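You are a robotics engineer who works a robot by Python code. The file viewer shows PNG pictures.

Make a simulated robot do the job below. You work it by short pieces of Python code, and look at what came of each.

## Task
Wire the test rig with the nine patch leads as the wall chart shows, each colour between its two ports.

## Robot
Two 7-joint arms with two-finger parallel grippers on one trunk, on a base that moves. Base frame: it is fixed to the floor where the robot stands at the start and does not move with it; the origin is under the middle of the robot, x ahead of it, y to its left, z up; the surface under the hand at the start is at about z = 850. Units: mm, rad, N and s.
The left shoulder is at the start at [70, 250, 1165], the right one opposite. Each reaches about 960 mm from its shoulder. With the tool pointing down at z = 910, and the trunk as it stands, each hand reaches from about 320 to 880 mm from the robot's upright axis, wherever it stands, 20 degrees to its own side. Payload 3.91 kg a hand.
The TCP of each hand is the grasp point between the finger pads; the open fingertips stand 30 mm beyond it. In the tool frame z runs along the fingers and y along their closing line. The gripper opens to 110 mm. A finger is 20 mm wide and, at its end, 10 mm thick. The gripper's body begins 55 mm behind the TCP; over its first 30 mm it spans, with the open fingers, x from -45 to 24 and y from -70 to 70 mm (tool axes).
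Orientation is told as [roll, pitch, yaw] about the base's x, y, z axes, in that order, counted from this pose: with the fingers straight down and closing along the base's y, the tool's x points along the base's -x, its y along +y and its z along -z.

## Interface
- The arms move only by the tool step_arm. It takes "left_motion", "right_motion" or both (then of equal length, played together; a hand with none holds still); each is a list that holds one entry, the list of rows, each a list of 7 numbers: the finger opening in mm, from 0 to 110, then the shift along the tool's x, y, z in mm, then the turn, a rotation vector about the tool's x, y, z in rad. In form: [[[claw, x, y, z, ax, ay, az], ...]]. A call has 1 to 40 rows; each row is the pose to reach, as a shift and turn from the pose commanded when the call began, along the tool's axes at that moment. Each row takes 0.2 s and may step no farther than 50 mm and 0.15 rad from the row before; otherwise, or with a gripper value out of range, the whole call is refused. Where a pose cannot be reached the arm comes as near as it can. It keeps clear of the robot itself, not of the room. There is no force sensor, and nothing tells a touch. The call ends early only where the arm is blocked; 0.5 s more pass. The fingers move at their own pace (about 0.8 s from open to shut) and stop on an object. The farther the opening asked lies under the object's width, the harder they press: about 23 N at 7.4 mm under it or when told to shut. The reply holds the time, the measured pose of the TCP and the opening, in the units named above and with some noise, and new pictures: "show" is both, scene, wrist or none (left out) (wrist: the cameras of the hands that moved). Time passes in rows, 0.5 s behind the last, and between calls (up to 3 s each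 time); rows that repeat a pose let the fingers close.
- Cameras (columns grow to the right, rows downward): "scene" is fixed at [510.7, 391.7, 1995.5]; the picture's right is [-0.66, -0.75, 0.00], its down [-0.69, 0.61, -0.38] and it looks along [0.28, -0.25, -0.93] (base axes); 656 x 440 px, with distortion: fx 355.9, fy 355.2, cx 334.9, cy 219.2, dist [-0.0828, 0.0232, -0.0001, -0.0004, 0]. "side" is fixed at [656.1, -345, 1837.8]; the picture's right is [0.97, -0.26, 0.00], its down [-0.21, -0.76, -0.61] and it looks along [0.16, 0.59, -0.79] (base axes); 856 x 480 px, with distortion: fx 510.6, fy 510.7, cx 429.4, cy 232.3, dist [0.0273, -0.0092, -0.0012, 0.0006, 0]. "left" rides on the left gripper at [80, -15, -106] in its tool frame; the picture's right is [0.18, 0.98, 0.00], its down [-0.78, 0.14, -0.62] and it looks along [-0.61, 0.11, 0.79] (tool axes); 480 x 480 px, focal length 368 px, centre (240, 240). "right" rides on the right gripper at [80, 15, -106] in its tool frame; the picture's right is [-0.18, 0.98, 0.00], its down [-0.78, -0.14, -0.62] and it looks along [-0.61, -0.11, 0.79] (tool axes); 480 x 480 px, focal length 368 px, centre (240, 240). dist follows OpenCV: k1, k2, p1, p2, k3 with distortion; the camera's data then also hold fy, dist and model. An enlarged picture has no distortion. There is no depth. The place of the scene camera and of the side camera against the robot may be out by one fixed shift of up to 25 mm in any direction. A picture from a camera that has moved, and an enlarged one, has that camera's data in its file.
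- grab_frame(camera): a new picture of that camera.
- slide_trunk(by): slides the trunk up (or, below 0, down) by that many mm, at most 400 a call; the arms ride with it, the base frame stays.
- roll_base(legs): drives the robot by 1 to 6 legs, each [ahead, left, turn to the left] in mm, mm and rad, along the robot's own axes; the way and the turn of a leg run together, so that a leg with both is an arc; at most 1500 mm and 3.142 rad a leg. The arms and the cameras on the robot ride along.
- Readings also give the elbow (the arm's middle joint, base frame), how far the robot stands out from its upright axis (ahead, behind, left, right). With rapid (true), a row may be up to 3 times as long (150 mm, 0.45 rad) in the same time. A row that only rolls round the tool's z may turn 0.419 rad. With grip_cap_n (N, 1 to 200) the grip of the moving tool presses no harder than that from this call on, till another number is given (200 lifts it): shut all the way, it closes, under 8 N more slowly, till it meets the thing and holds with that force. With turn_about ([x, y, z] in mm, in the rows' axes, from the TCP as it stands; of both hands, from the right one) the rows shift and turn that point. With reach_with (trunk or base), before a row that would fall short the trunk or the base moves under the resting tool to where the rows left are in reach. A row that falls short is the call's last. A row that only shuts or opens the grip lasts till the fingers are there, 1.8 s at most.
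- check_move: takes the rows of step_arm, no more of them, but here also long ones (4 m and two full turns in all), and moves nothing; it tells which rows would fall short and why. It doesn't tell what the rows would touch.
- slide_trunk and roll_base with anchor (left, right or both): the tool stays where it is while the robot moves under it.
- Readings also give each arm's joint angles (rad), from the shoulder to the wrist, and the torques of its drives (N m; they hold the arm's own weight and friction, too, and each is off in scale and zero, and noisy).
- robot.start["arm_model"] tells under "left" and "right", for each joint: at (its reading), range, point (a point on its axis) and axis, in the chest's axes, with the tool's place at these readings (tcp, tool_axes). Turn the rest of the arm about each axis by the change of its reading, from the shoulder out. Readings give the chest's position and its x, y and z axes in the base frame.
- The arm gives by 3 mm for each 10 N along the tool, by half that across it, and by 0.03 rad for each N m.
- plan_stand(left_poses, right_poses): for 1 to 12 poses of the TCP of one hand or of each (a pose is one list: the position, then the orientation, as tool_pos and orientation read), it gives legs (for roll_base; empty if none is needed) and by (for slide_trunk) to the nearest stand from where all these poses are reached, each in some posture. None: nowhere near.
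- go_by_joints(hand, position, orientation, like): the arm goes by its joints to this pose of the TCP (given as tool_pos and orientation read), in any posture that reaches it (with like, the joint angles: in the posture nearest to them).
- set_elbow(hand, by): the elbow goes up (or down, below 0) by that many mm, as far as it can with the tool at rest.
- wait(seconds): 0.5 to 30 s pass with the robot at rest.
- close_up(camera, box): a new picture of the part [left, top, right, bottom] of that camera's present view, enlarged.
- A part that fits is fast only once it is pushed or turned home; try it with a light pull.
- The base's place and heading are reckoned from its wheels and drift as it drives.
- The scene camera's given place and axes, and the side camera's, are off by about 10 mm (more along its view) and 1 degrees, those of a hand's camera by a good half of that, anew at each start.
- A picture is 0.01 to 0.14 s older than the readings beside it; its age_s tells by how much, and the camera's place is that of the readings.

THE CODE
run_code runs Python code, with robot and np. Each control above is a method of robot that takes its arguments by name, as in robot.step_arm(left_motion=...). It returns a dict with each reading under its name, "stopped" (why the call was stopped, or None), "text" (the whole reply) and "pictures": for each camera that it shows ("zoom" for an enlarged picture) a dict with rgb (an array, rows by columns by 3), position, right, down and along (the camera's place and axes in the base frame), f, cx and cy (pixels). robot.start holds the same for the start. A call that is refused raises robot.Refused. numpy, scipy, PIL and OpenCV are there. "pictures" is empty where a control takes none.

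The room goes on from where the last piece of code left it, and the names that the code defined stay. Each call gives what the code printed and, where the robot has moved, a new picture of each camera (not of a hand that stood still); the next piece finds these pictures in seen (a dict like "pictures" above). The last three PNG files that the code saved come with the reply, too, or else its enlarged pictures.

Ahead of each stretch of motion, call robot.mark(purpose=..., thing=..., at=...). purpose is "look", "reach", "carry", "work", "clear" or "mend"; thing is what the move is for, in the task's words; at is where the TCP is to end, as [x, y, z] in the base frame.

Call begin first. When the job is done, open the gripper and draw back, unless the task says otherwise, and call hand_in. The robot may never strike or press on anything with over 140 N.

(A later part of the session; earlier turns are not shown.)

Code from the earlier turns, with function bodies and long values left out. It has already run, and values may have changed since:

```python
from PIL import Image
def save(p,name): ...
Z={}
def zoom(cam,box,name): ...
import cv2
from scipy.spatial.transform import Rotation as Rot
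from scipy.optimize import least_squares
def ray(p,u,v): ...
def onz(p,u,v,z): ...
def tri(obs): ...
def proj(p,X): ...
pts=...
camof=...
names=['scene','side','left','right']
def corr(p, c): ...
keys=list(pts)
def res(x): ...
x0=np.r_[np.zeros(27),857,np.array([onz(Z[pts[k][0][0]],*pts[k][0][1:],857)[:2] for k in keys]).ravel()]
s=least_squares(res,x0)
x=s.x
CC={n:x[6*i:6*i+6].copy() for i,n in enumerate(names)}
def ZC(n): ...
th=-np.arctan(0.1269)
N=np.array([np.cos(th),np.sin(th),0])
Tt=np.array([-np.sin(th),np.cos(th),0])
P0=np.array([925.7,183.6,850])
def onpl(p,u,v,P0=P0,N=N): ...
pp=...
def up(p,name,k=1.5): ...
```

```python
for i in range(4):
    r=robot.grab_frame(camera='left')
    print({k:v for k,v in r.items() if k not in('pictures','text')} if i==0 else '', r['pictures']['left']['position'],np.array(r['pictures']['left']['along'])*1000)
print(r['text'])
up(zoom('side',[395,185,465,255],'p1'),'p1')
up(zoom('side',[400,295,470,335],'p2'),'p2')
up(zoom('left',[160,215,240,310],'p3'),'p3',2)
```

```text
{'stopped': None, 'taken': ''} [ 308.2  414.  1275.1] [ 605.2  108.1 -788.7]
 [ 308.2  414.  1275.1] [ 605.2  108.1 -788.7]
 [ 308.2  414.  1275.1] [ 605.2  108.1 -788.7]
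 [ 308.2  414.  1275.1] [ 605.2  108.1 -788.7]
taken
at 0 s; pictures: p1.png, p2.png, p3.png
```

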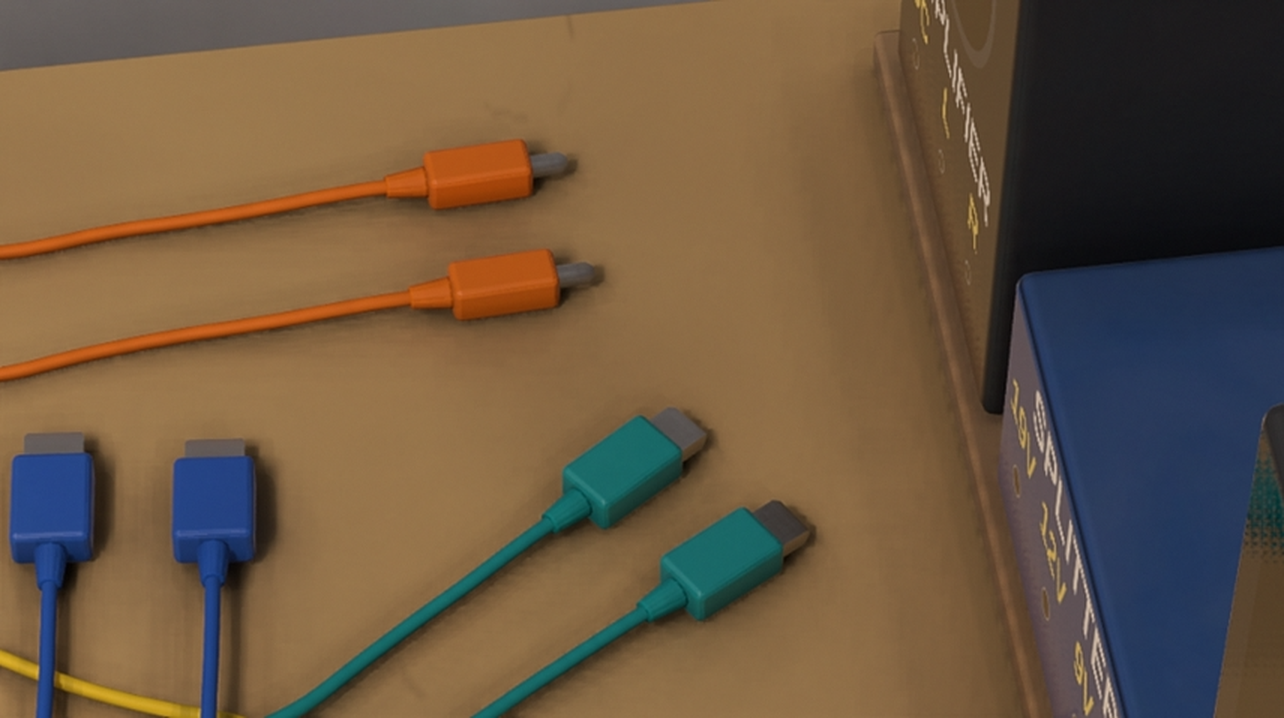

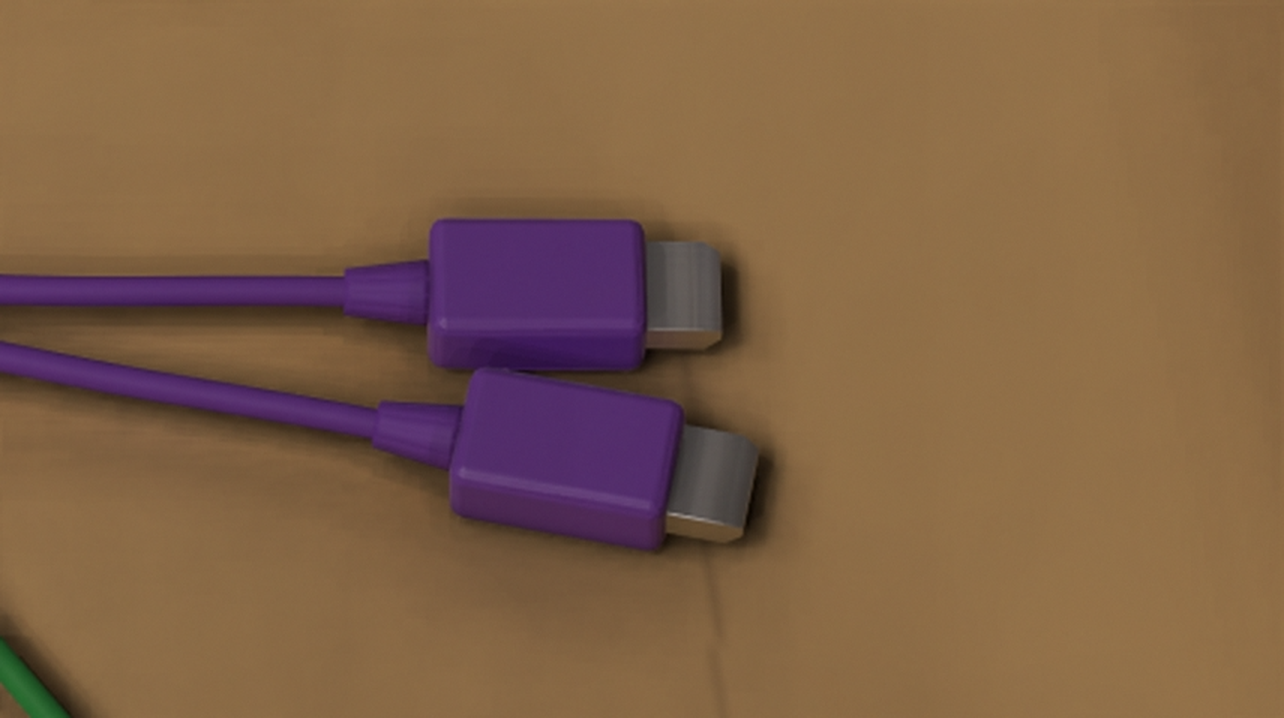

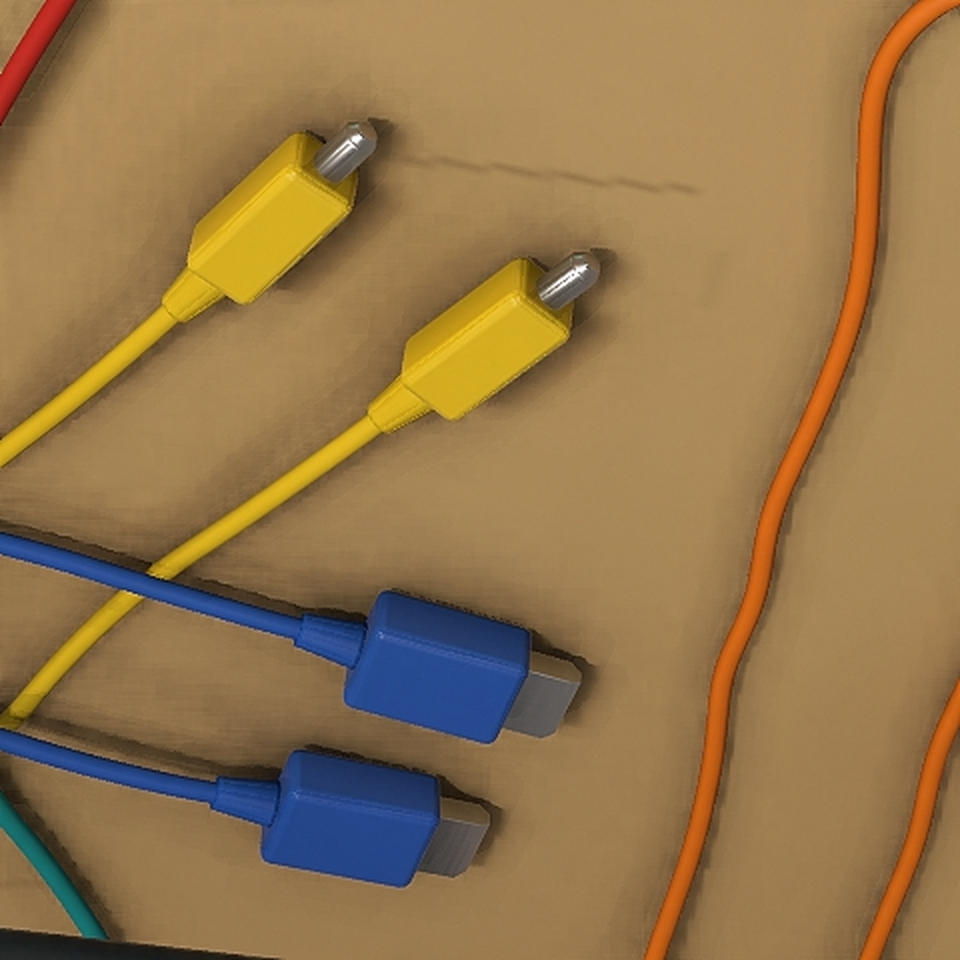

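```python
R0=np.diag([-1.,1,-1])
def RM(o): return Rot.from_euler('xyz',o).as_matrix()@R0
def EU(R): return Rot.from_matrix(R@R0).as_euler('xyz')
p=zoom('side',[100,80,210,200],'g2');camof['g2']='side'
q=ZC('g2'); Pl=np.array(robot.start['left_tool_pos']);Rl=RM(robot.start['left_orientation'])
im=cv2.resize(np.ascontiguousarray(p['rgb']),None,fx=2,fy=2,interpolation=cv2.INTER_CUBIC)
def dl(im,q,pts3,k=2,c=(255,0,0),closed=True):
    uv=np.array([(proj(q,X)+0.0)*k for X in pts3]); cv2.polylines(im,[np.round(uv*16).astype(np.int32)],closed,c,1,cv2.LINE_AA,4)
for y in(-65,55): dl(im,q,[Pl+Rl@np.array(v) for v in[(-10,y,30),(10,y,30),(10,y,-30),(-10,y,-30)]])
for z in(-55,-85): dl(im,q,[Pl+Rl@np.array(v) for v in[(-45,-70,z),(24,-70,z),(24,70,z),(-45,70,z)]],c=(255,255,0))
dl(im,q,[Pl+Rl@np.array(v) for v in[(0,0,0),(0,0,-190)]],c=(0,0,255))
Image.fromarray(im[:,300:1400]).save('g2.png')
up(zoom('scene',[435,185,545,275],'g3'),'g3')
up(zoom('side',[200,330,300,460],'g4'),'g4',1)
```

```text
at 0 s; pictures: g2.png, g3.png, g4.png
```

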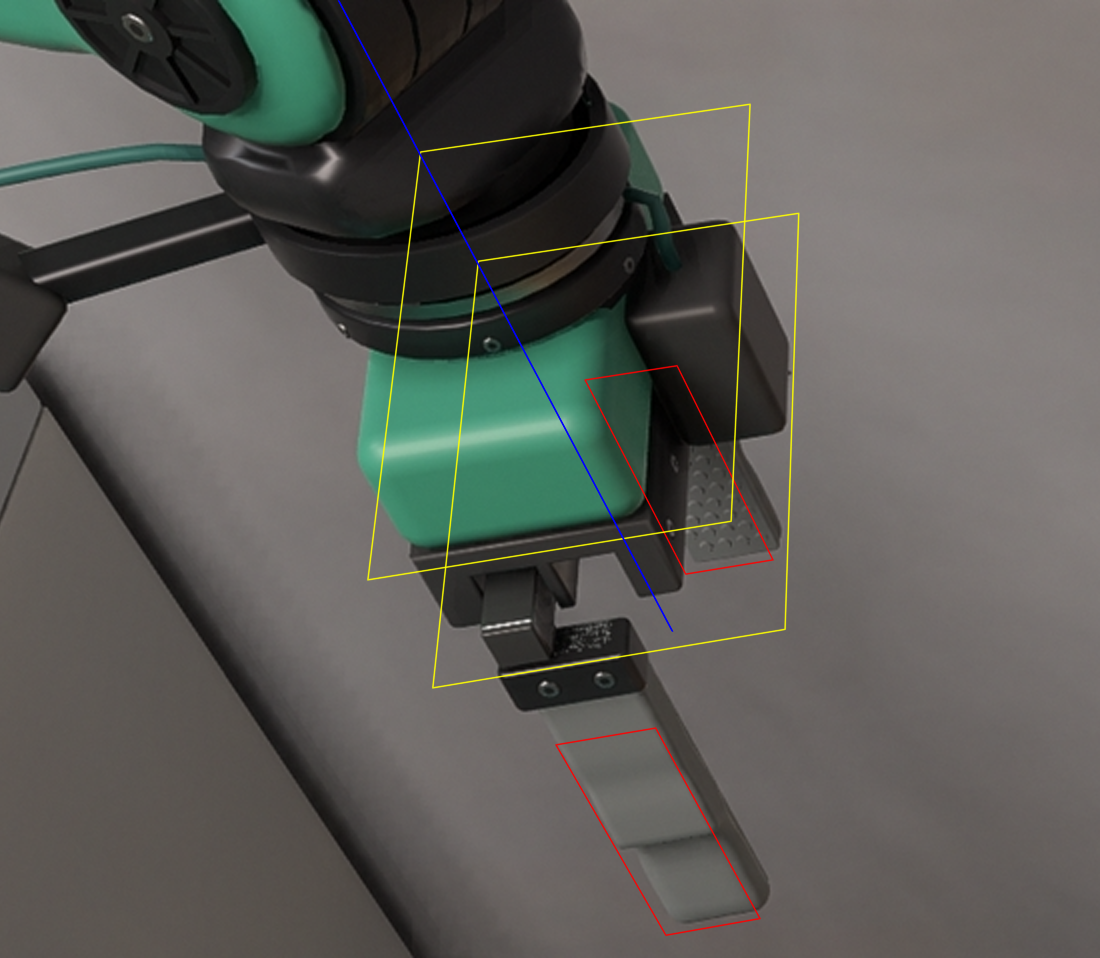

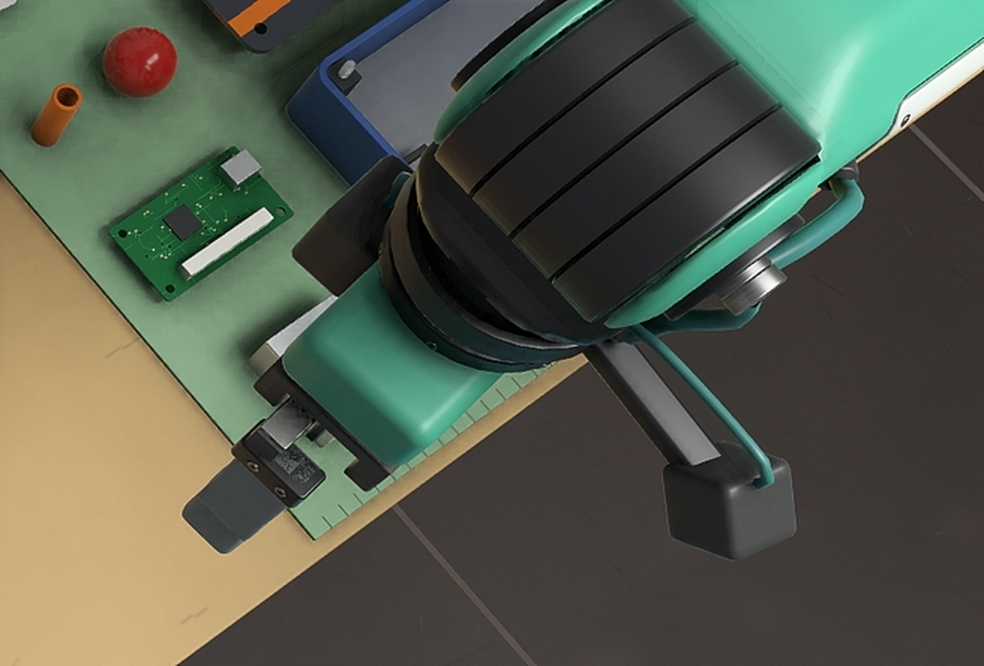

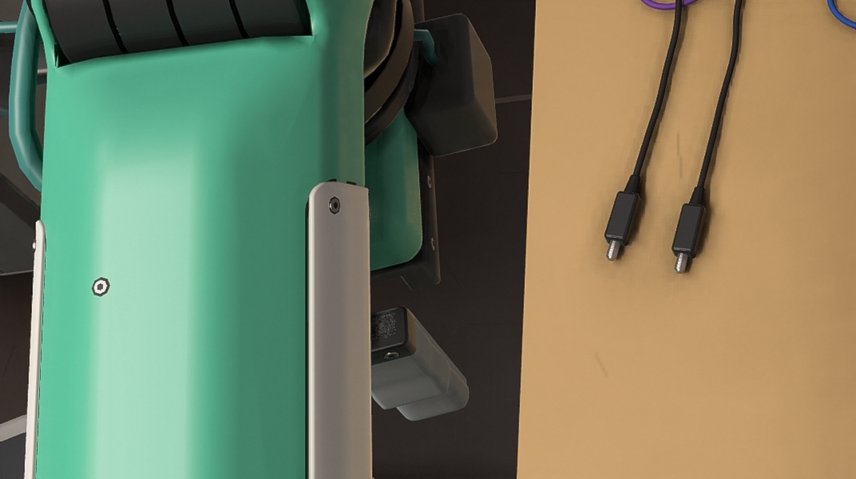

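```python
def rig(X): X=np.asarray(X,float); return np.array([(X-P0)@N,(X-P0)@Tt,X[2]])
def base(a,t,z): return np.array([*(P0+a*N+t*Tt)[:2],z])
c=onz(ZC('side'),*(np.array([55,130])*240/479+np.array([-54.4,240])),800); print('counter corner',c,rig(c))
tg=base(-765,-55,0); d=tg[:2]-np.array([1.5,0.4]); h=(th+0.002)
ang=-(h/2-0.002); leg=np.array([[np.cos(ang),-np.sin(ang)],[np.sin(ang),np.cos(ang)]])@d
print(tg,leg)
robot.mark(purpose='reach',thing='patch leads',at=[float(v) for v in base(-375,375,1169)])
r=robot.roll_base(legs=[[float(leg[0]),float(leg[1]),float(h)]])
print(r['text'])
```

```text
counter corner [-176.68  485.37  800.  ] [-1131.59   160.59   800.  ]
[159.86 225.34   0.  ] [143.63 234.63]
clock: 2.0
left_tool_pos: [593.7, 595.9, 1172.0]
left_orientation: [0.0, 0.001, -0.124]
left_gripper_width: 109.8
left_joint angles: [0.124, 1.96, 0.229, 2.126, 2.087, -1.649, 0.597]
left_joint torques: [9.55, 11.02, 6.69, -3.34, -0.04, -0.13, 0.0]
left_elbow: [300.9, 823.5, 1323.7]
right_tool_pos: [644.3, 112.4, 1181.7]
right_orientation: [-0.001, -0.001, -0.124]
right_gripper_width: 109.8
right_joint angles: [1.787, 0.41, -1.276, 1.787, -1.283, 1.89, -1.688]
right_joint torques: [23.3, -2.28, 8.31, -3.57, -0.03, -0.25, -0.19]
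right_elbow: [540.9, -218.2, 1252.2]
trunk travel left (down, up): [-600.0, 340.0]
robot x, y, heading: [157.4, 222.8, -0.124]
stands out: [542.0, 290.0, 703.0, 465.0]
chest position: [159.7, 220.8, 1164.7]
chest axes: [[0.9924, -0.1234, -0.0019], [0.1234, 0.9924, 0.0004], [0.0019, -0.0006, 1.0]]
at 2 s; pictures: scene, right, left, side
```

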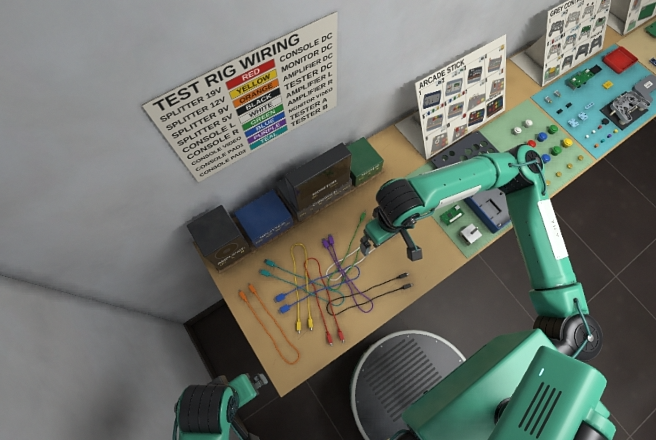

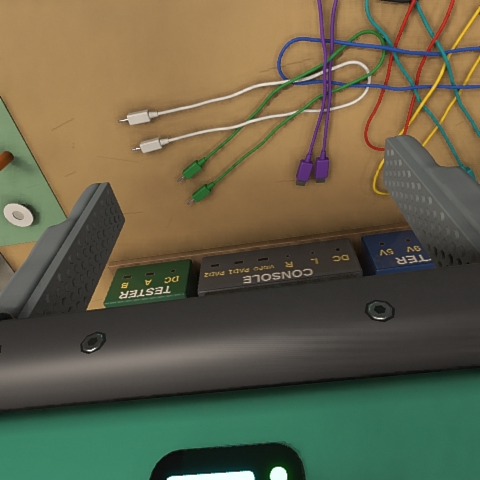

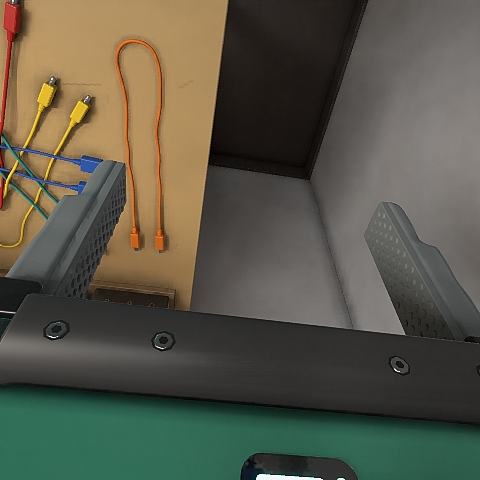

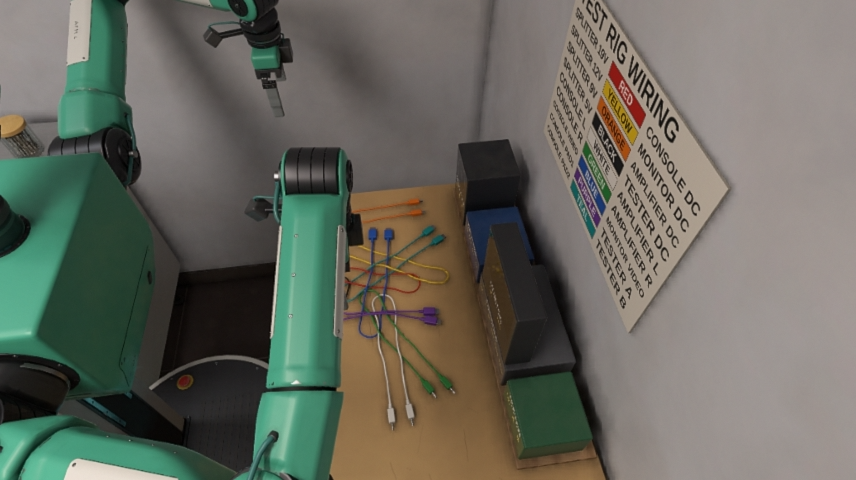

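```python
lib=r'''
import numpy as np, cv2
from PIL import Image
from scipy.spatial.transform import Rotation as Rot
from scipy.optimize import least_squares
from scipy.ndimage import map_coordinates, gaussian_filter
PICS={}; READ=[]; CAL={n:np.zeros(6) for n in('scene','side','left','right')}; ODO=np.zeros(3); RN={}
NOM={'left':(np.array([80.,-15,-106]),),'right':(np.array([80.,15,-106]),)}
def log_read(r,epoch=1):
    READ.append({'epoch':epoch,**{h:(np.array(r[h+'_tool_pos'],float),RM(r[h+'_orientation'])) for h in('left','right')},
      'w':{h:r[h+'_gripper_width'] for h in('left','right')},'q':{h:np.array(r[h+'_joint angles']) for h in('left','right')},
      'tq':{h:np.array(r[h+'_joint torques']) for h in('left','right')},'el':{h:np.array(r[h+'_elbow']) for h in('left','right')},'clock':r['clock'],'chest':np.array(r['chest position'])})
def reg(name,p,cam,ri=None):
    p=dict(p); p['cam']=cam; p['ri']=len(READ)-1 if ri is None else ri; p['rgb']=np.ascontiguousarray(p['rgb']); p['name']=name
    A=np.c_[p['right'],p['down'],p['along']]; U,S,V=np.linalg.svd(A); p['A']=U@V; p['position']=np.array(p['position'],float)
    PICS[name]=p; return p
def campose(p,cal=None,odo=None,rn=None):
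    cal=CAL if cal is None else cal; odo=ODO if odo is None else odo; rn=RN if rn is None else rn
    c=cal[p['cam']]; dR=Rot.from_rotvec(c[3:]).as_matrix()
    if p['cam'] in('scene','side'): return p['position']+c[:3], dR@p['A']
    Rt=p['A']@MOUNT[p['cam']].T
    pt=p['position']-Rt@NOM[p['cam']][0]
    e=rn.get((p['cam'],p['ri']))
    if e is not None: pt=pt+e[:3]; Rt=Rot.from_rotvec(e[3:]).as_matrix()@Rt
    o=pt+Rt@(NOM[p['cam']][0]+c[:3]); A=Rt@dR@MOUNT[p['cam']]
    if READ[p['ri']]['epoch']==0:
        Ro=Rot.from_rotvec([0,0,odo[2]]).as_matrix(); o=Ro@o+np.array([odo[0],odo[1],0]); A=Ro@A
    return o,A
def pj(p,X,cp=None):
    o,A=campose(p) if cp is None else cp
    q=(np.asarray(X,float)-o)@A
    return np.stack([p['cx']+p['f']*q[...,0]/q[...,2],p['cy']+p['f']*q[...,1]/q[...,2]],-1)
def ry(p,u,v):
    o,A=campose(p); d=A@np.array([(u-p['cx'])/p['f'],(v-p['cy'])/p['f'],1]); return o,d/np.linalg.norm(d)
def atz(p,u,v,z):
    o,d=ry(p,u,v); return o+d*(z-o[2])/d[2]
def tri2(obs):
    A=np.zeros((3,3));b=np.zeros(3);rs=[ry(PICS[n],u,v) for n,u,v in obs]
    for o,d in rs:
        M=np.eye(3)-np.outer(d,d);A+=M;b+=M@o
    X=np.linalg.solve(A,b)
    return X,np.array([np.linalg.norm(np.cross(X-o,d)) for o,d in rs])
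def rawpix(cam,X):
    p=dict(PICS[cam+'0']); 
    if cam in('left','right'):
        pt,Rt=READ[-1][cam]; c=CAL[cam]; o=pt+Rt@(NOM[cam][0]+c[:3]); A=Rt@Rot.from_rotvec(c[3:]).as_matrix()@MOUNT[cam]
    else: o,A=campose(p)
    q=(np.asarray(X,float)-o)@A; x=q[0]/q[2]; y=q[1]/q[2]; k=1
    if 'dist' in p: r2=x*x+y*y; k=1+p['dist'][0]*r2+p['dist'][1]*r2*r2
    return p['cx']+p['f']*x*k,p['cy']+p['f']*y*k,q[2]
def shot(name,cam,X=None,size=80,box=None):
    # enlarged picture about the point X, size mm high
    p0=PICS[cam+'0']; H,W=p0['rgb'].shape[:2]
    if box is None:
        u,v,dd=rawpix(cam,X); h=min(max(size*p0['f']/dd,H/6),H); w=h*W/H
        u=np.clip(u,w/2,W-w/2); v=np.clip(v,h/2,H-h/2)
        box=[u-w/2,v-h/2,u+w/2,v+h/2]
    r=robot.close_up(camera=cam,box=[int(round(b)) for b in box])
    return reg(name,r['pictures']['zoom'],cam)
def out(name,ims,h=None):
    if not isinstance(ims,list): ims=[ims]
    ims=[i['rgb'] if isinstance(i,dict) else i for i in ims]
    h=h or max(i.shape[0] for i in ims)
    ims=[cv2.resize(i,(int(round(i.shape[1]*h/i.shape[0])),h),interpolation=cv2.INTER_CUBIC if h>i.shape[0] else cv2.INTER_AREA) for i in ims]
    Image.fromarray(np.hstack(ims).astype(np.uint8)).save(name+'.png')
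def sample(p,X,img=None):
    uv=pj(p,X).astype(np.float32)-np.float32(0.5)
    return cv2.remap(p['rgb'] if img is None else img,uv[...,0],uv[...,1],cv2.INTER_CUBIC,borderValue=0)
def face(p,t0,t1,z0,z1,s=0.25,a=0):
    t=np.arange(t1,t0,-s)-s/2; z=np.arange(z1,z0,-s)-s/2; TT,ZZ=np.meshgrid(t,z)
    X=P0+a*N+TT[...,None]*Tt; X[...,2]=ZZ
    return sample(p,X)
def top(p,a0,a1,t0,t1,z,s=0.5):
    t=np.arange(t1,t0,-s)-s/2; a=np.arange(a1,a0,-s)-s/2; TT,AA=np.meshgrid(t,a)
    X=P0+AA[...,None]*N+TT[...,None]*Tt; X[...,2]=z
    return sample(p,X)
'''
open('lib.py','w').write(lib); exec(lib)
log_read(robot.start,0)
MOUNT={}
for h in('left','right'):
    p=robot.start['pictures'][h]; A=np.c_[p['right'],p['down'],p['along']]; print(np.round(RM(robot.start[h+'_orientation']).T@A,4))
    # nominal mount: looks at a point on the tool axis, image right has no tool-z part
log_read(r,1)
for h in('left','right'):
    p=seen[h]; A=np.c_[p['right'],p['down'],p['along']]; print((READ[1][h][1].T@A).round(4).tolist(), READ[1][h][1].T@(p['position']-READ[1][h][0]))
```

```text
[[ 0.18 -0.78 -0.61]
 [ 0.98  0.14  0.11]
 [ 0.   -0.62  0.79]]
[[-0.18 -0.78 -0.6 ]
 [ 0.98 -0.14 -0.11]
 [ 0.   -0.61  0.79]]
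[[0.1781, -0.7761, -0.605], [0.984, 0.1403, 0.1098], [-0.0002, -0.6149, 0.7887]] [  79.44  -14.32 -102.92]
[[-0.1781, -0.7775, -0.6032], [0.984, -0.1419, -0.1077], [-0.0017, -0.6128, 0.7902]] [  79.12   15.41 -105.69]
at 2 s; pictures: none, as the robot has not moved
```

```python
for h in('left','right'):
    p=robot.start['pictures'][h]; A=np.c_[p['right'],p['down'],p['along']]; U,S,V=np.linalg.svd(READ[0][h][1].T@A); MOUNT[h]=U@V
    NOM[h]=(READ[0][h][1].T@(p['position']-READ[0][h][0]),); print(h,NOM[h],MOUNT[h].round(4).tolist())
for n in('scene','side','left','right'): reg(n+'0',robot.start['pictures'][n],n,0)
for n,c in {**camof,'c1':'side','c2':'side','c3':'scene','p1':'side','p2':'side','p3':'left','g3':'scene','g4':'side'}.items():
    if n not in('scene','side','left'): reg(n,Z[n],c,0)
CAL['scene']=CC['scene'].copy();CAL['side']=CC['side'].copy()
def tool_from_pic(p):
    Rt=p['A']@MOUNT[p['cam']].T; return p['position']-Rt@NOM[p['cam']][0],Rt
shot('R1a','right',box=[100,205,260,365]);shot('R1b','right',box=[240,195,440,395]);shot('L1a','left',box=[90,220,190,320])
shot('R1c','right',box=[110,90,230,210]);shot('R1d','right',box=[275,130,355,210]);shot('L1b','left',box=[20,60,135,200]);shot('L1c','left',box=[0,0,80,80])
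for n in('R1a','L1a'): print(tool_from_pic(PICS[n])[0])
shot('S_amp','scene',base(0,230,885),200);shot('S_spl','scene',base(0,80,885),200);shot('S_con','scene',base(0,-100,910),200);shot('S_tes','scene',base(0,-270,885),200)
out('o1',[PICS['R1a'],PICS['R1b'],PICS['L1a']])
out('o2',np.vstack([np.hstack([face(PICS[n],*tt,862,915) for n,tt in[('S_amp',(190,320)),('S_spl',(20,190))]]),np.hstack([face(PICS[n],*tt,862,915) for n,tt in[('L1a',(190,320)),('R1b',(20,190))]])]))
out('o3',np.vstack([np.hstack([face(PICS[n],*tt,862,915) for n,tt in[('S_con',(-100,20)),('S_con',(-215,-100)),('S_tes',(-340,-215))]]),np.hstack([face(PICS[n],*tt,862,915) for n,tt in[('R1b',(-100,20)),('R1a',(-215,-100)),('R1a',(-340,-215))]])]))
```

```text
left (array([  80.88,  -15.07, -106.1 ]),) [[0.1797, -0.775, -0.6058], [0.9837, 0.142, 0.1102], [0.0006, -0.6158, 0.7879]]
right (array([  78.66,   15.34, -107.22]),) [[-0.1792, -0.776, -0.6047], [0.9838, -0.1413, -0.1102], [0.0001, -0.6147, 0.7888]]
[ 643.69  112.88 1179.97]
[ 595.09  596.42 1168.72]
at 2 s; pictures: o1.png, o2.png, o3.png
```

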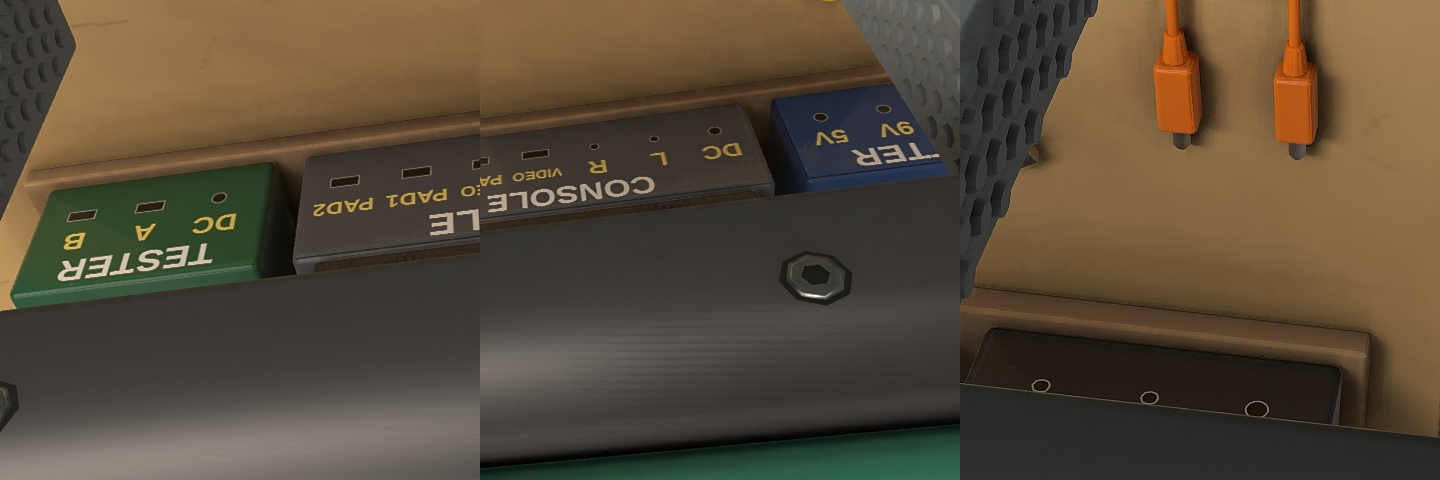

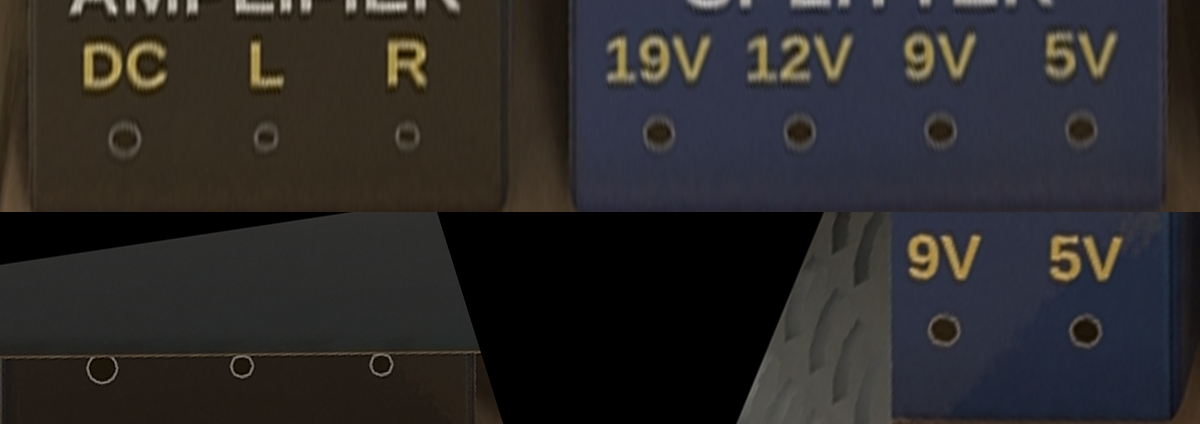

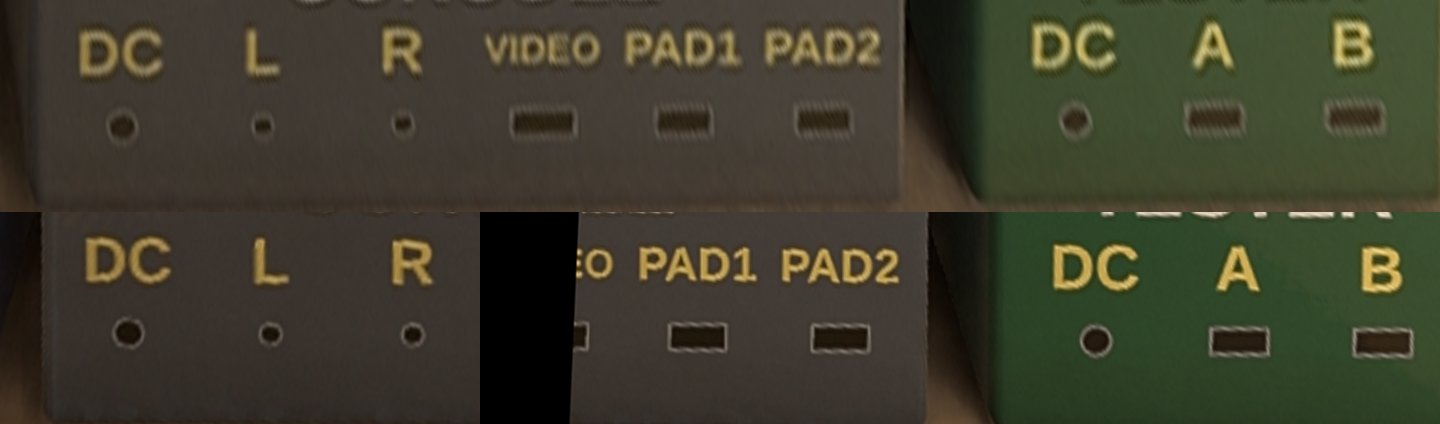

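```python
for h,sg in(('left',1),('right',-1)):
    A=np.c_[(0.1794*sg,0.9838,0),(-0.7755,0.1416*sg,-0.6152),(-0.6052,0.1102*sg,0.7884)]; U,S,V=np.linalg.svd(A); MOUNT[h]=U@V; NOM[h]=(np.array([80.,-15*sg,-106]),)
lib2=r'''
PT={'amp_DC':'dc','amp_L':'jk','amp_R':'jk','sp19':'dc','sp12':'dc','sp9':'dc','sp5':'dc','con_DC':'dc','con_L':'jk','con_R':'jk','con_V':'hd','con_P1':'us','con_P2':'us','mon_DC':'dc','mon_V':'hd','tes_DC':'dc','tes_A':'us','tes_B':'us'}
RIM={'dc':(3.65,),'jk':(2.65,),'us':(7.0,3.25),'hd':(8.0,3.35)}
def find_port(p,k,X=None,rng=3.0,s=0.1):
    X=PORT[k] if X is None else X; a,t,z=rig(X); rm=RIM[PT[k]]
    hw=rm[0]+1.5; hh=rm[-1]+1.5
    g=cv2.cvtColor(face(p,t-hw-rng,t+hw+rng,z-hh-rng,z+hh+rng,s,a),cv2.COLOR_RGB2GRAY).astype(np.float32)
    nx=int(round(2*hw/s));ny=int(round(2*hh/s)); xx,yy=np.meshgrid((np.arange(nx)-(nx-1)/2)*s,(np.arange(ny)-(ny-1)/2)*s)
    d=np.hypot(xx,yy)-rm[0] if len(rm)==1 else np.maximum(abs(xx)-rm[0],abs(yy)-rm[1])
    T=(np.exp(-d**2/(2*0.35**2))-0.4*(d<-0.4)).astype(np.float32)
    m=cv2.matchTemplate(g,T,cv2.TM_CCOEFF_NORMED); j,i=np.unravel_index(m.argmax(),m.shape)
    di=dj=0
    if 0<i<m.shape[1]-1 and 0<j<m.shape[0]-1:
        di=0.5*(m[j,i-1]-m[j,i+1])/(m[j,i-1]-2*m[j,i]+m[j,i+1]); dj=0.5*(m[j-1,i]-m[j+1,i])/(m[j-1,i]-2*m[j,i]+m[j+1,i])
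    tt=t+hw+rng-(i+di+nx/2)*s; zz=z+hh+rng-(j+dj+ny/2)*s
    return pj(p,base(a,tt,zz)),float(m.max()),np.array([tt-t,zz-z])
TY={'or':'dc','re':'dc','ye':'dc','bk':'dc','wh':'jk','gr':'jk','pu':'us','te':'us','bl':'hd'}
DIM={'dc':np.array([28.,13,13]),'jk':np.array([28.,12,12]),'us':np.array([28.,17,10]),'hd':np.array([28.,21,11])}
RC=1.2
def score(p,col):
    key='sc'+col
    if key in p: return p[key]
    x=p['rgb'].astype(np.float32)+2; R,G,B=x[...,0],x[...,1],x[...,2]; S=R+G+B; r,g,b=R/S,G/S,B/S
    mx=x.max(-1);mn=x.min(-1); sat=(mx-mn)/mx
    if col=='or': s=np.minimum((r-0.535)/0.05,(g-0.2)/0.04)
    elif col=='re': s=np.minimum((0.29-g)/0.05,(r-0.5)/0.05)
    elif col=='ye': s=np.minimum((0.15-b)/0.04,(g-0.35)/0.02)
    elif col=='gr': s=np.minimum((g-0.45)/0.06,(0.33-b)/0.04)
    elif col=='te': s=np.minimum((0.25-r)/0.08,np.minimum((g-0.34)/0.03,(b-0.27)/0.04))
    elif col=='bl': s=np.minimum((b-0.42)/0.08,(g-r)/0.03)
    elif col=='pu': s=np.minimum((b-g-0.06)/0.1,(r-g+0.01)/0.03)
    elif col=='wh': s=np.minimum((0.33-sat)/0.1,(mx-110)/20)
    elif col=='bk': s=np.minimum((0.36-sat)/0.12,(95-mx)/20)
    p[key]=gaussian_filter(np.clip(s,-1,1),0.6); return p[key]
SG=np.array([[i,j,k] for i in(-1,1) for j in(-1,1) for k in(-1,1)],float)
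def edges(p,col,c,R,dim,rng=2.0,M=9):
    cp=campose(p); C=c+(SG*(dim/2-RC))@R.T; uv=pj(p,C,cp); sc=p['f']/((c-cp[0])@cp[1][:,2])
    hull=cv2.convexHull(uv.astype(np.float32),returnPoints=False).ravel(); cen=uv.mean(0); S=score(p,col); obs=[]
    for i,j in zip(hull,np.roll(hull,-1)):
        e=uv[j]-uv[i]; L=np.linalg.norm(e)
        if L<2*sc: continue
        n=np.array([e[1],-e[0]])/L
        if n@(uv[i]-cen)<0: n=-n
        for f in np.linspace(0.05,0.95,max(3,int(M*L/sc/25))):
            q=uv[i]+f*e+n*RC*sc; d=np.arange(-(rng*sc+3),rng*sc+3,0.25); xy=q+d[:,None]*n
            if xy.min()<2 or xy[:,0].max()>S.shape[1]-2 or xy[:,1].max()>S.shape[0]-2: continue
            v=map_coordinates(S,[xy[:,1]-0.5,xy[:,0]-0.5],order=1)
            k=np.where((v[:-1]>0)&(v[1:]<=0))[0]
            k=[m for m in k if m>8 and m<len(v)-9 and v[m-8:m].min()>0 and v[m+2:m+9].max()<0.1]
            if not k: continue
            m=min(k,key=lambda m:abs(d[m])); dd=d[m]+0.25*v[m]/(v[m]-v[m+1])
            obs.append((i,j,np.sign(n@np.array([e[1],-e[0]])),*(q+dd*n)))
    return np.array(obs).reshape(-1,5)
def edge_res(p,ob,c,R,dim,cp=None):
    cp=campose(p) if cp is None else cp
    C=c+(SG*(dim/2-RC))@R.T; uv=pj(p,C,cp); dep=(C-cp[0])@cp[1][:,2]; i=ob[:,0].astype(int);j=ob[:,1].astype(int)
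    e=uv[j]-uv[i]; n=np.c_[e[:,1],-e[:,0]]/np.linalg.norm(e,axis=1)[:,None]*ob[:,2:3]
    return ((ob[:,3:5]-uv[i])*n).sum(1)-RC*p['f']/((dep[i]+dep[j])/2)
def Rz(y): return Rot.from_rotvec([0,0,y]).as_matrix()
def draw_box(p,c,R,dim,im=None,col=(255,255,255),tip=10):
    im=p['rgb'].copy() if im is None else im; uv=pj(p,c+(SG*dim/2)@R.T)-0.5
    for i in range(8):
        for j in range(i):
            if abs(SG[i]-SG[j]).sum()==2: cv2.line(im,tuple(np.round(uv[i]*16).astype(int)),tuple(np.round(uv[j]*16).astype(int)),col,1,cv2.LINE_AA,4)
    mark(p,c+R[:,0]*(dim[0]/2+tip),im,(0,255,255)); return im
def mark(p,X,im,col=(255,0,255),s=5):
    u,v=pj(p,X)-0.5
    for d in((s,0),(0,s)): cv2.line(im,(int((u-d[0])*16),int((v-d[1])*16)),(int((u+d[0])*16),int((v+d[1])*16)),col,1,cv2.LINE_AA,4)
def fit_flat(p,col,x0,dim,z,rngs=(5,3,1.5,1)):
    x=np.array(x0,float)
    for rg in rngs:
        ob=edges(p,col,np.r_[x[:2],z],Rz(x[2]),dim,rg)
        if len(ob)<8: return x,ob,99
        s=least_squares(lambda x:edge_res(p,ob,np.r_[x[:2],z],Rz(x[2]),dim),x,loss='soft_l1',f_scale=1.0,x_scale=[1,1,0.05]); x=s.x
    return x,ob,float(np.median(abs(s.fun)))
'''
open('lib2.py','w').write(lib2); exec(lib2)
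PORT={k:onpl(ZC(n),u,v) for k,(n,u,v) in pp.items()}
POBS=[]
for n,ks,rg in[('S_amp',['amp_DC','amp_L','amp_R'],3),('S_spl',['sp19','sp12','sp9','sp5'],3),('S_con',['con_DC','con_L','con_R','con_V','con_P1','con_P2','mon_DC','mon_V'],3),('S_tes',['tes_DC','tes_A','tes_B'],3),
  ('L1a',['amp_DC','amp_L','amp_R'],9),('R1b',['sp9','sp5','con_DC','con_L','con_R','con_V'],7),('R1a',['con_P1','con_P2','tes_DC','tes_A','tes_B'],9)]:
    for k in ks:
        uv,q,d=find_port(PICS[n],k,rng=rg); print(n,k,round(q,2),d); POBS.append((n,k,uv))
tips={'or1':(610,60),'or2':(622,101),'te1':(660,159),'te2':(698,194),'bl1':(419,163),'bl2':(480,165),'ye1':(276,202),'ye2':(254,250),'re1':(133,298),'re2':(110,349),
'pu1':(606,127),'pu2':(612,158),'gr1':(647,350),'gr2':(597,362),'wh1':(532,439),'wh2':(478,451),'bk1':(275,379),'bk2':(223,369)}
PL={}
for k,xy in zip(keys,x[28:].reshape(-1,2)):
    n=pts[k][1][0]; d=atz(PICS[n],*tips[k],856)[:2]-xy; PL[k]=np.r_[xy,np.arctan2(d[1],d[0])]
    o=[]
    for n,u,v in pts[k]:
        x0=np.r_[atz(PICS[n],u,v,856)[:2],PL[k][2]]
        xx,ob,e=fit_flat(PICS[n],k[:2],x0,DIM[TY[k[:2]]],856); o.append((n,xx[:2].round(1).tolist(),round(np.degrees(xx[2]),1),len(ob),round(e,2)))
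    print(k,o)
```

```text
S_amp amp_DC 0.8 [-0.05 -0.06]
S_amp amp_L 0.79 [-0.1  -0.81]
S_amp amp_R 0.76 [-0.05 -0.57]
S_spl sp19 0.86 [-0.42 -0.29]
S_spl sp12 0.86 [-0.2  -0.27]
S_spl sp9 0.86 [-0.12 -1.1 ]
S_spl sp5 0.86 [ 0.26 -0.69]
S_con con_DC 0.83 [-0.2  -0.66]
S_con con_L 0.79 [-0.42 -0.61]
S_con con_R 0.79 [-0.04 -1.48]
S_con con_V 0.81 [-0.05 -0.85]
S_con con_P1 0.8 [-0.35 -1.  ]
S_con con_P2 0.79 [-0.1   0.16]
S_con mon_DC 0.81 [-0.14 -0.97]
S_con mon_V 0.77 [-0.28 -0.83]
S_tes tes_DC 0.83 [-0.69 -0.82]
S_tes tes_A 0.79 [-0.69 -1.09]
S_tes tes_B 0.78 [-1.16 -1.04]
L1a amp_DC 0.78 [ 5.58 -4.23]
L1a amp_L 0.85 [ 5.94 -4.97]
L1a amp_R 0.86 [ 6.43 -4.6 ]
R1b sp9 0.92 [-1.    2.07]
R1b sp5 0.93 [-0.82  1.94]
R1b con_DC 0.91 [-1.74  0.86]
R1b con_L 0.9 [-2.34  0.36]
R1b con_R 0.91 [-2.47 -1.28]
R1b con_V 0.89 [-2.98 -1.19]
R1a con_P1 0.94 [-3.86 -1.96]
R1a con_P2 0.93 [-4.29 -1.41]
R1a tes_DC 0.95 [-5.88 -2.94]
R1a tes_A 0.93 [-6.84 -3.9 ]
R1a tes_B 0.92 [-8.14 -4.47]
or1 [('leads', [850.1, 486.6], np.float64(3.7), 24, 0.27), ('l1', [853.0, 485.3], np.float64(-2.4), 22, 1.19)]
or2 [('leads', [847.6, 450.8], np.float64(3.3), 22, 0.39), ('l1', [850.4, 449.3], np.float64(-6.8), 18, 0.98)]
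te1 [('leads', [862.6, 387.9], np.float64(14.0), 23, 0.61), ('l1', [863.3, 386.7], np.float64(36.3), 17, 0.79)]
te2 [('leads', [878.1, 356.0], np.float64(10.5), 22, 0.43), ('l1', [878.2, 355.3], np.float64(30.3), 16, 0.64)]
bl1 [('leads', [731.4, 410.9], np.float64(79.7), 22, 1.05), ('l1', [732.8, 409.2], np.float64(83.7), 14, 0.56), ('lf1', [725.5, 415.5], np.float64(78.7), 15, 0.09)]
bl2 [('leads', [768.4, 399.7], np.float64(74.9), 22, 1.07), ('l1', [770.3, 398.5], np.float64(76.8), 11, 0.07), ('lf1', [762.1, 405.4], np.float64(82.1), 14, 0.18)]
ye1 [('leads', [666.2, 411.6], np.float64(143.3), 19, 0.63), ('l1', [665.4, 410.0], np.float64(137.1), 19, 0.99), ('lf1', [658.4, 416.5], np.float64(151.1), 14, 0.8)]
ye2 [('leads', [648.7, 378.8], np.float64(147.0), 20, 0.58), ('l1', [648.0, 377.2], np.float64(139.2), 17, 1.01), ('lf1', [639.7, 384.9], np.float64(153.4), 15, 0.6)]
re1 [('leads', [571.9, 365.8], np.float64(156.8), 23, 0.16), ('l1', [573.9, 364.0], np.float64(148.7), 17, 0.71), ('lf1', [570.8, 370.1], np.float64(162.1), 20, 0.71)]
re2 [('leads', [555.9, 333.3], np.float64(159.4), 22, 0.29), ('l1', [557.3, 332.0], np.float64(152.0), 17, 0.72), ('lf1', [555.8, 337.4], np.float64(161.0), 18, 0.55)]
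pu1 [('leads', [808.9, 174.9], np.float64(-17.1), 26, 0.37), ('l2', [808.7, 174.7], np.float64(-15.1), 21, 0.27)]
pu2 [('leads', [806.7, 153.9], np.float64(-30.5), 27, 0.3), ('l2', [806.3, 153.9], np.float64(-27.5), 19, 0.25), ('r1', [807.5, 153.2], np.float64(-25.7), 23, 0.55)]
gr1 [('leads', [797.9, 17.2], np.float64(-59.8), 22, 0.32), ('l2', [799.6, 16.5], np.float64(-69.5), 22, 0.52), ('r1', [798.3, 14.1], np.float64(-65.6), 24, 1.34)]
gr2 [('leads', [762.5, 17.4], np.float64(-62.0), 23, 0.35), ('l2', [763.9, 17.3], np.float64(-72.0), 23, 0.41), ('r1', [761.8, 15.3], np.float64(-66.5), 23, 1.26)]
wh1 [('leads', [717.4, -19.9], np.float64(-87.3), 24, 0.3), ('l2', [718.5, -19.0], np.float64(-92.7), 24, 0.26), ('r1', [716.4, -22.0], np.float64(-92.2), 25, 0.67)]
wh2 [('leads', [681.8, -19.0], np.float64(-92.2), 24, 0.28), ('l2', [682.6, -21.8], np.float64(-95.7), 22, 0.17), ('r1', [680.4, -20.5], np.float64(-96.4), 25, 0.63)]
bk1 [('leads', [561.1, 62.1], np.float64(-99.0), 17, 0.34), ('l2', [562.3, 60.1], np.float64(-98.8), 14, 0.5), ('r1', [559.4, 60.3], np.float64(-124.8), 17, 0.75)]
bk2 [('leads', [528.7, 76.3], np.float64(-102.5), 18, 0.34), ('l2', [529.8, 74.9], np.float64(-99.7), 11, 0.77), ('r1', [527.6, 76.9], np.float64(-124.3), 19, 0.56)]
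at 2 s; pictures: none, as the robot has not moved
```

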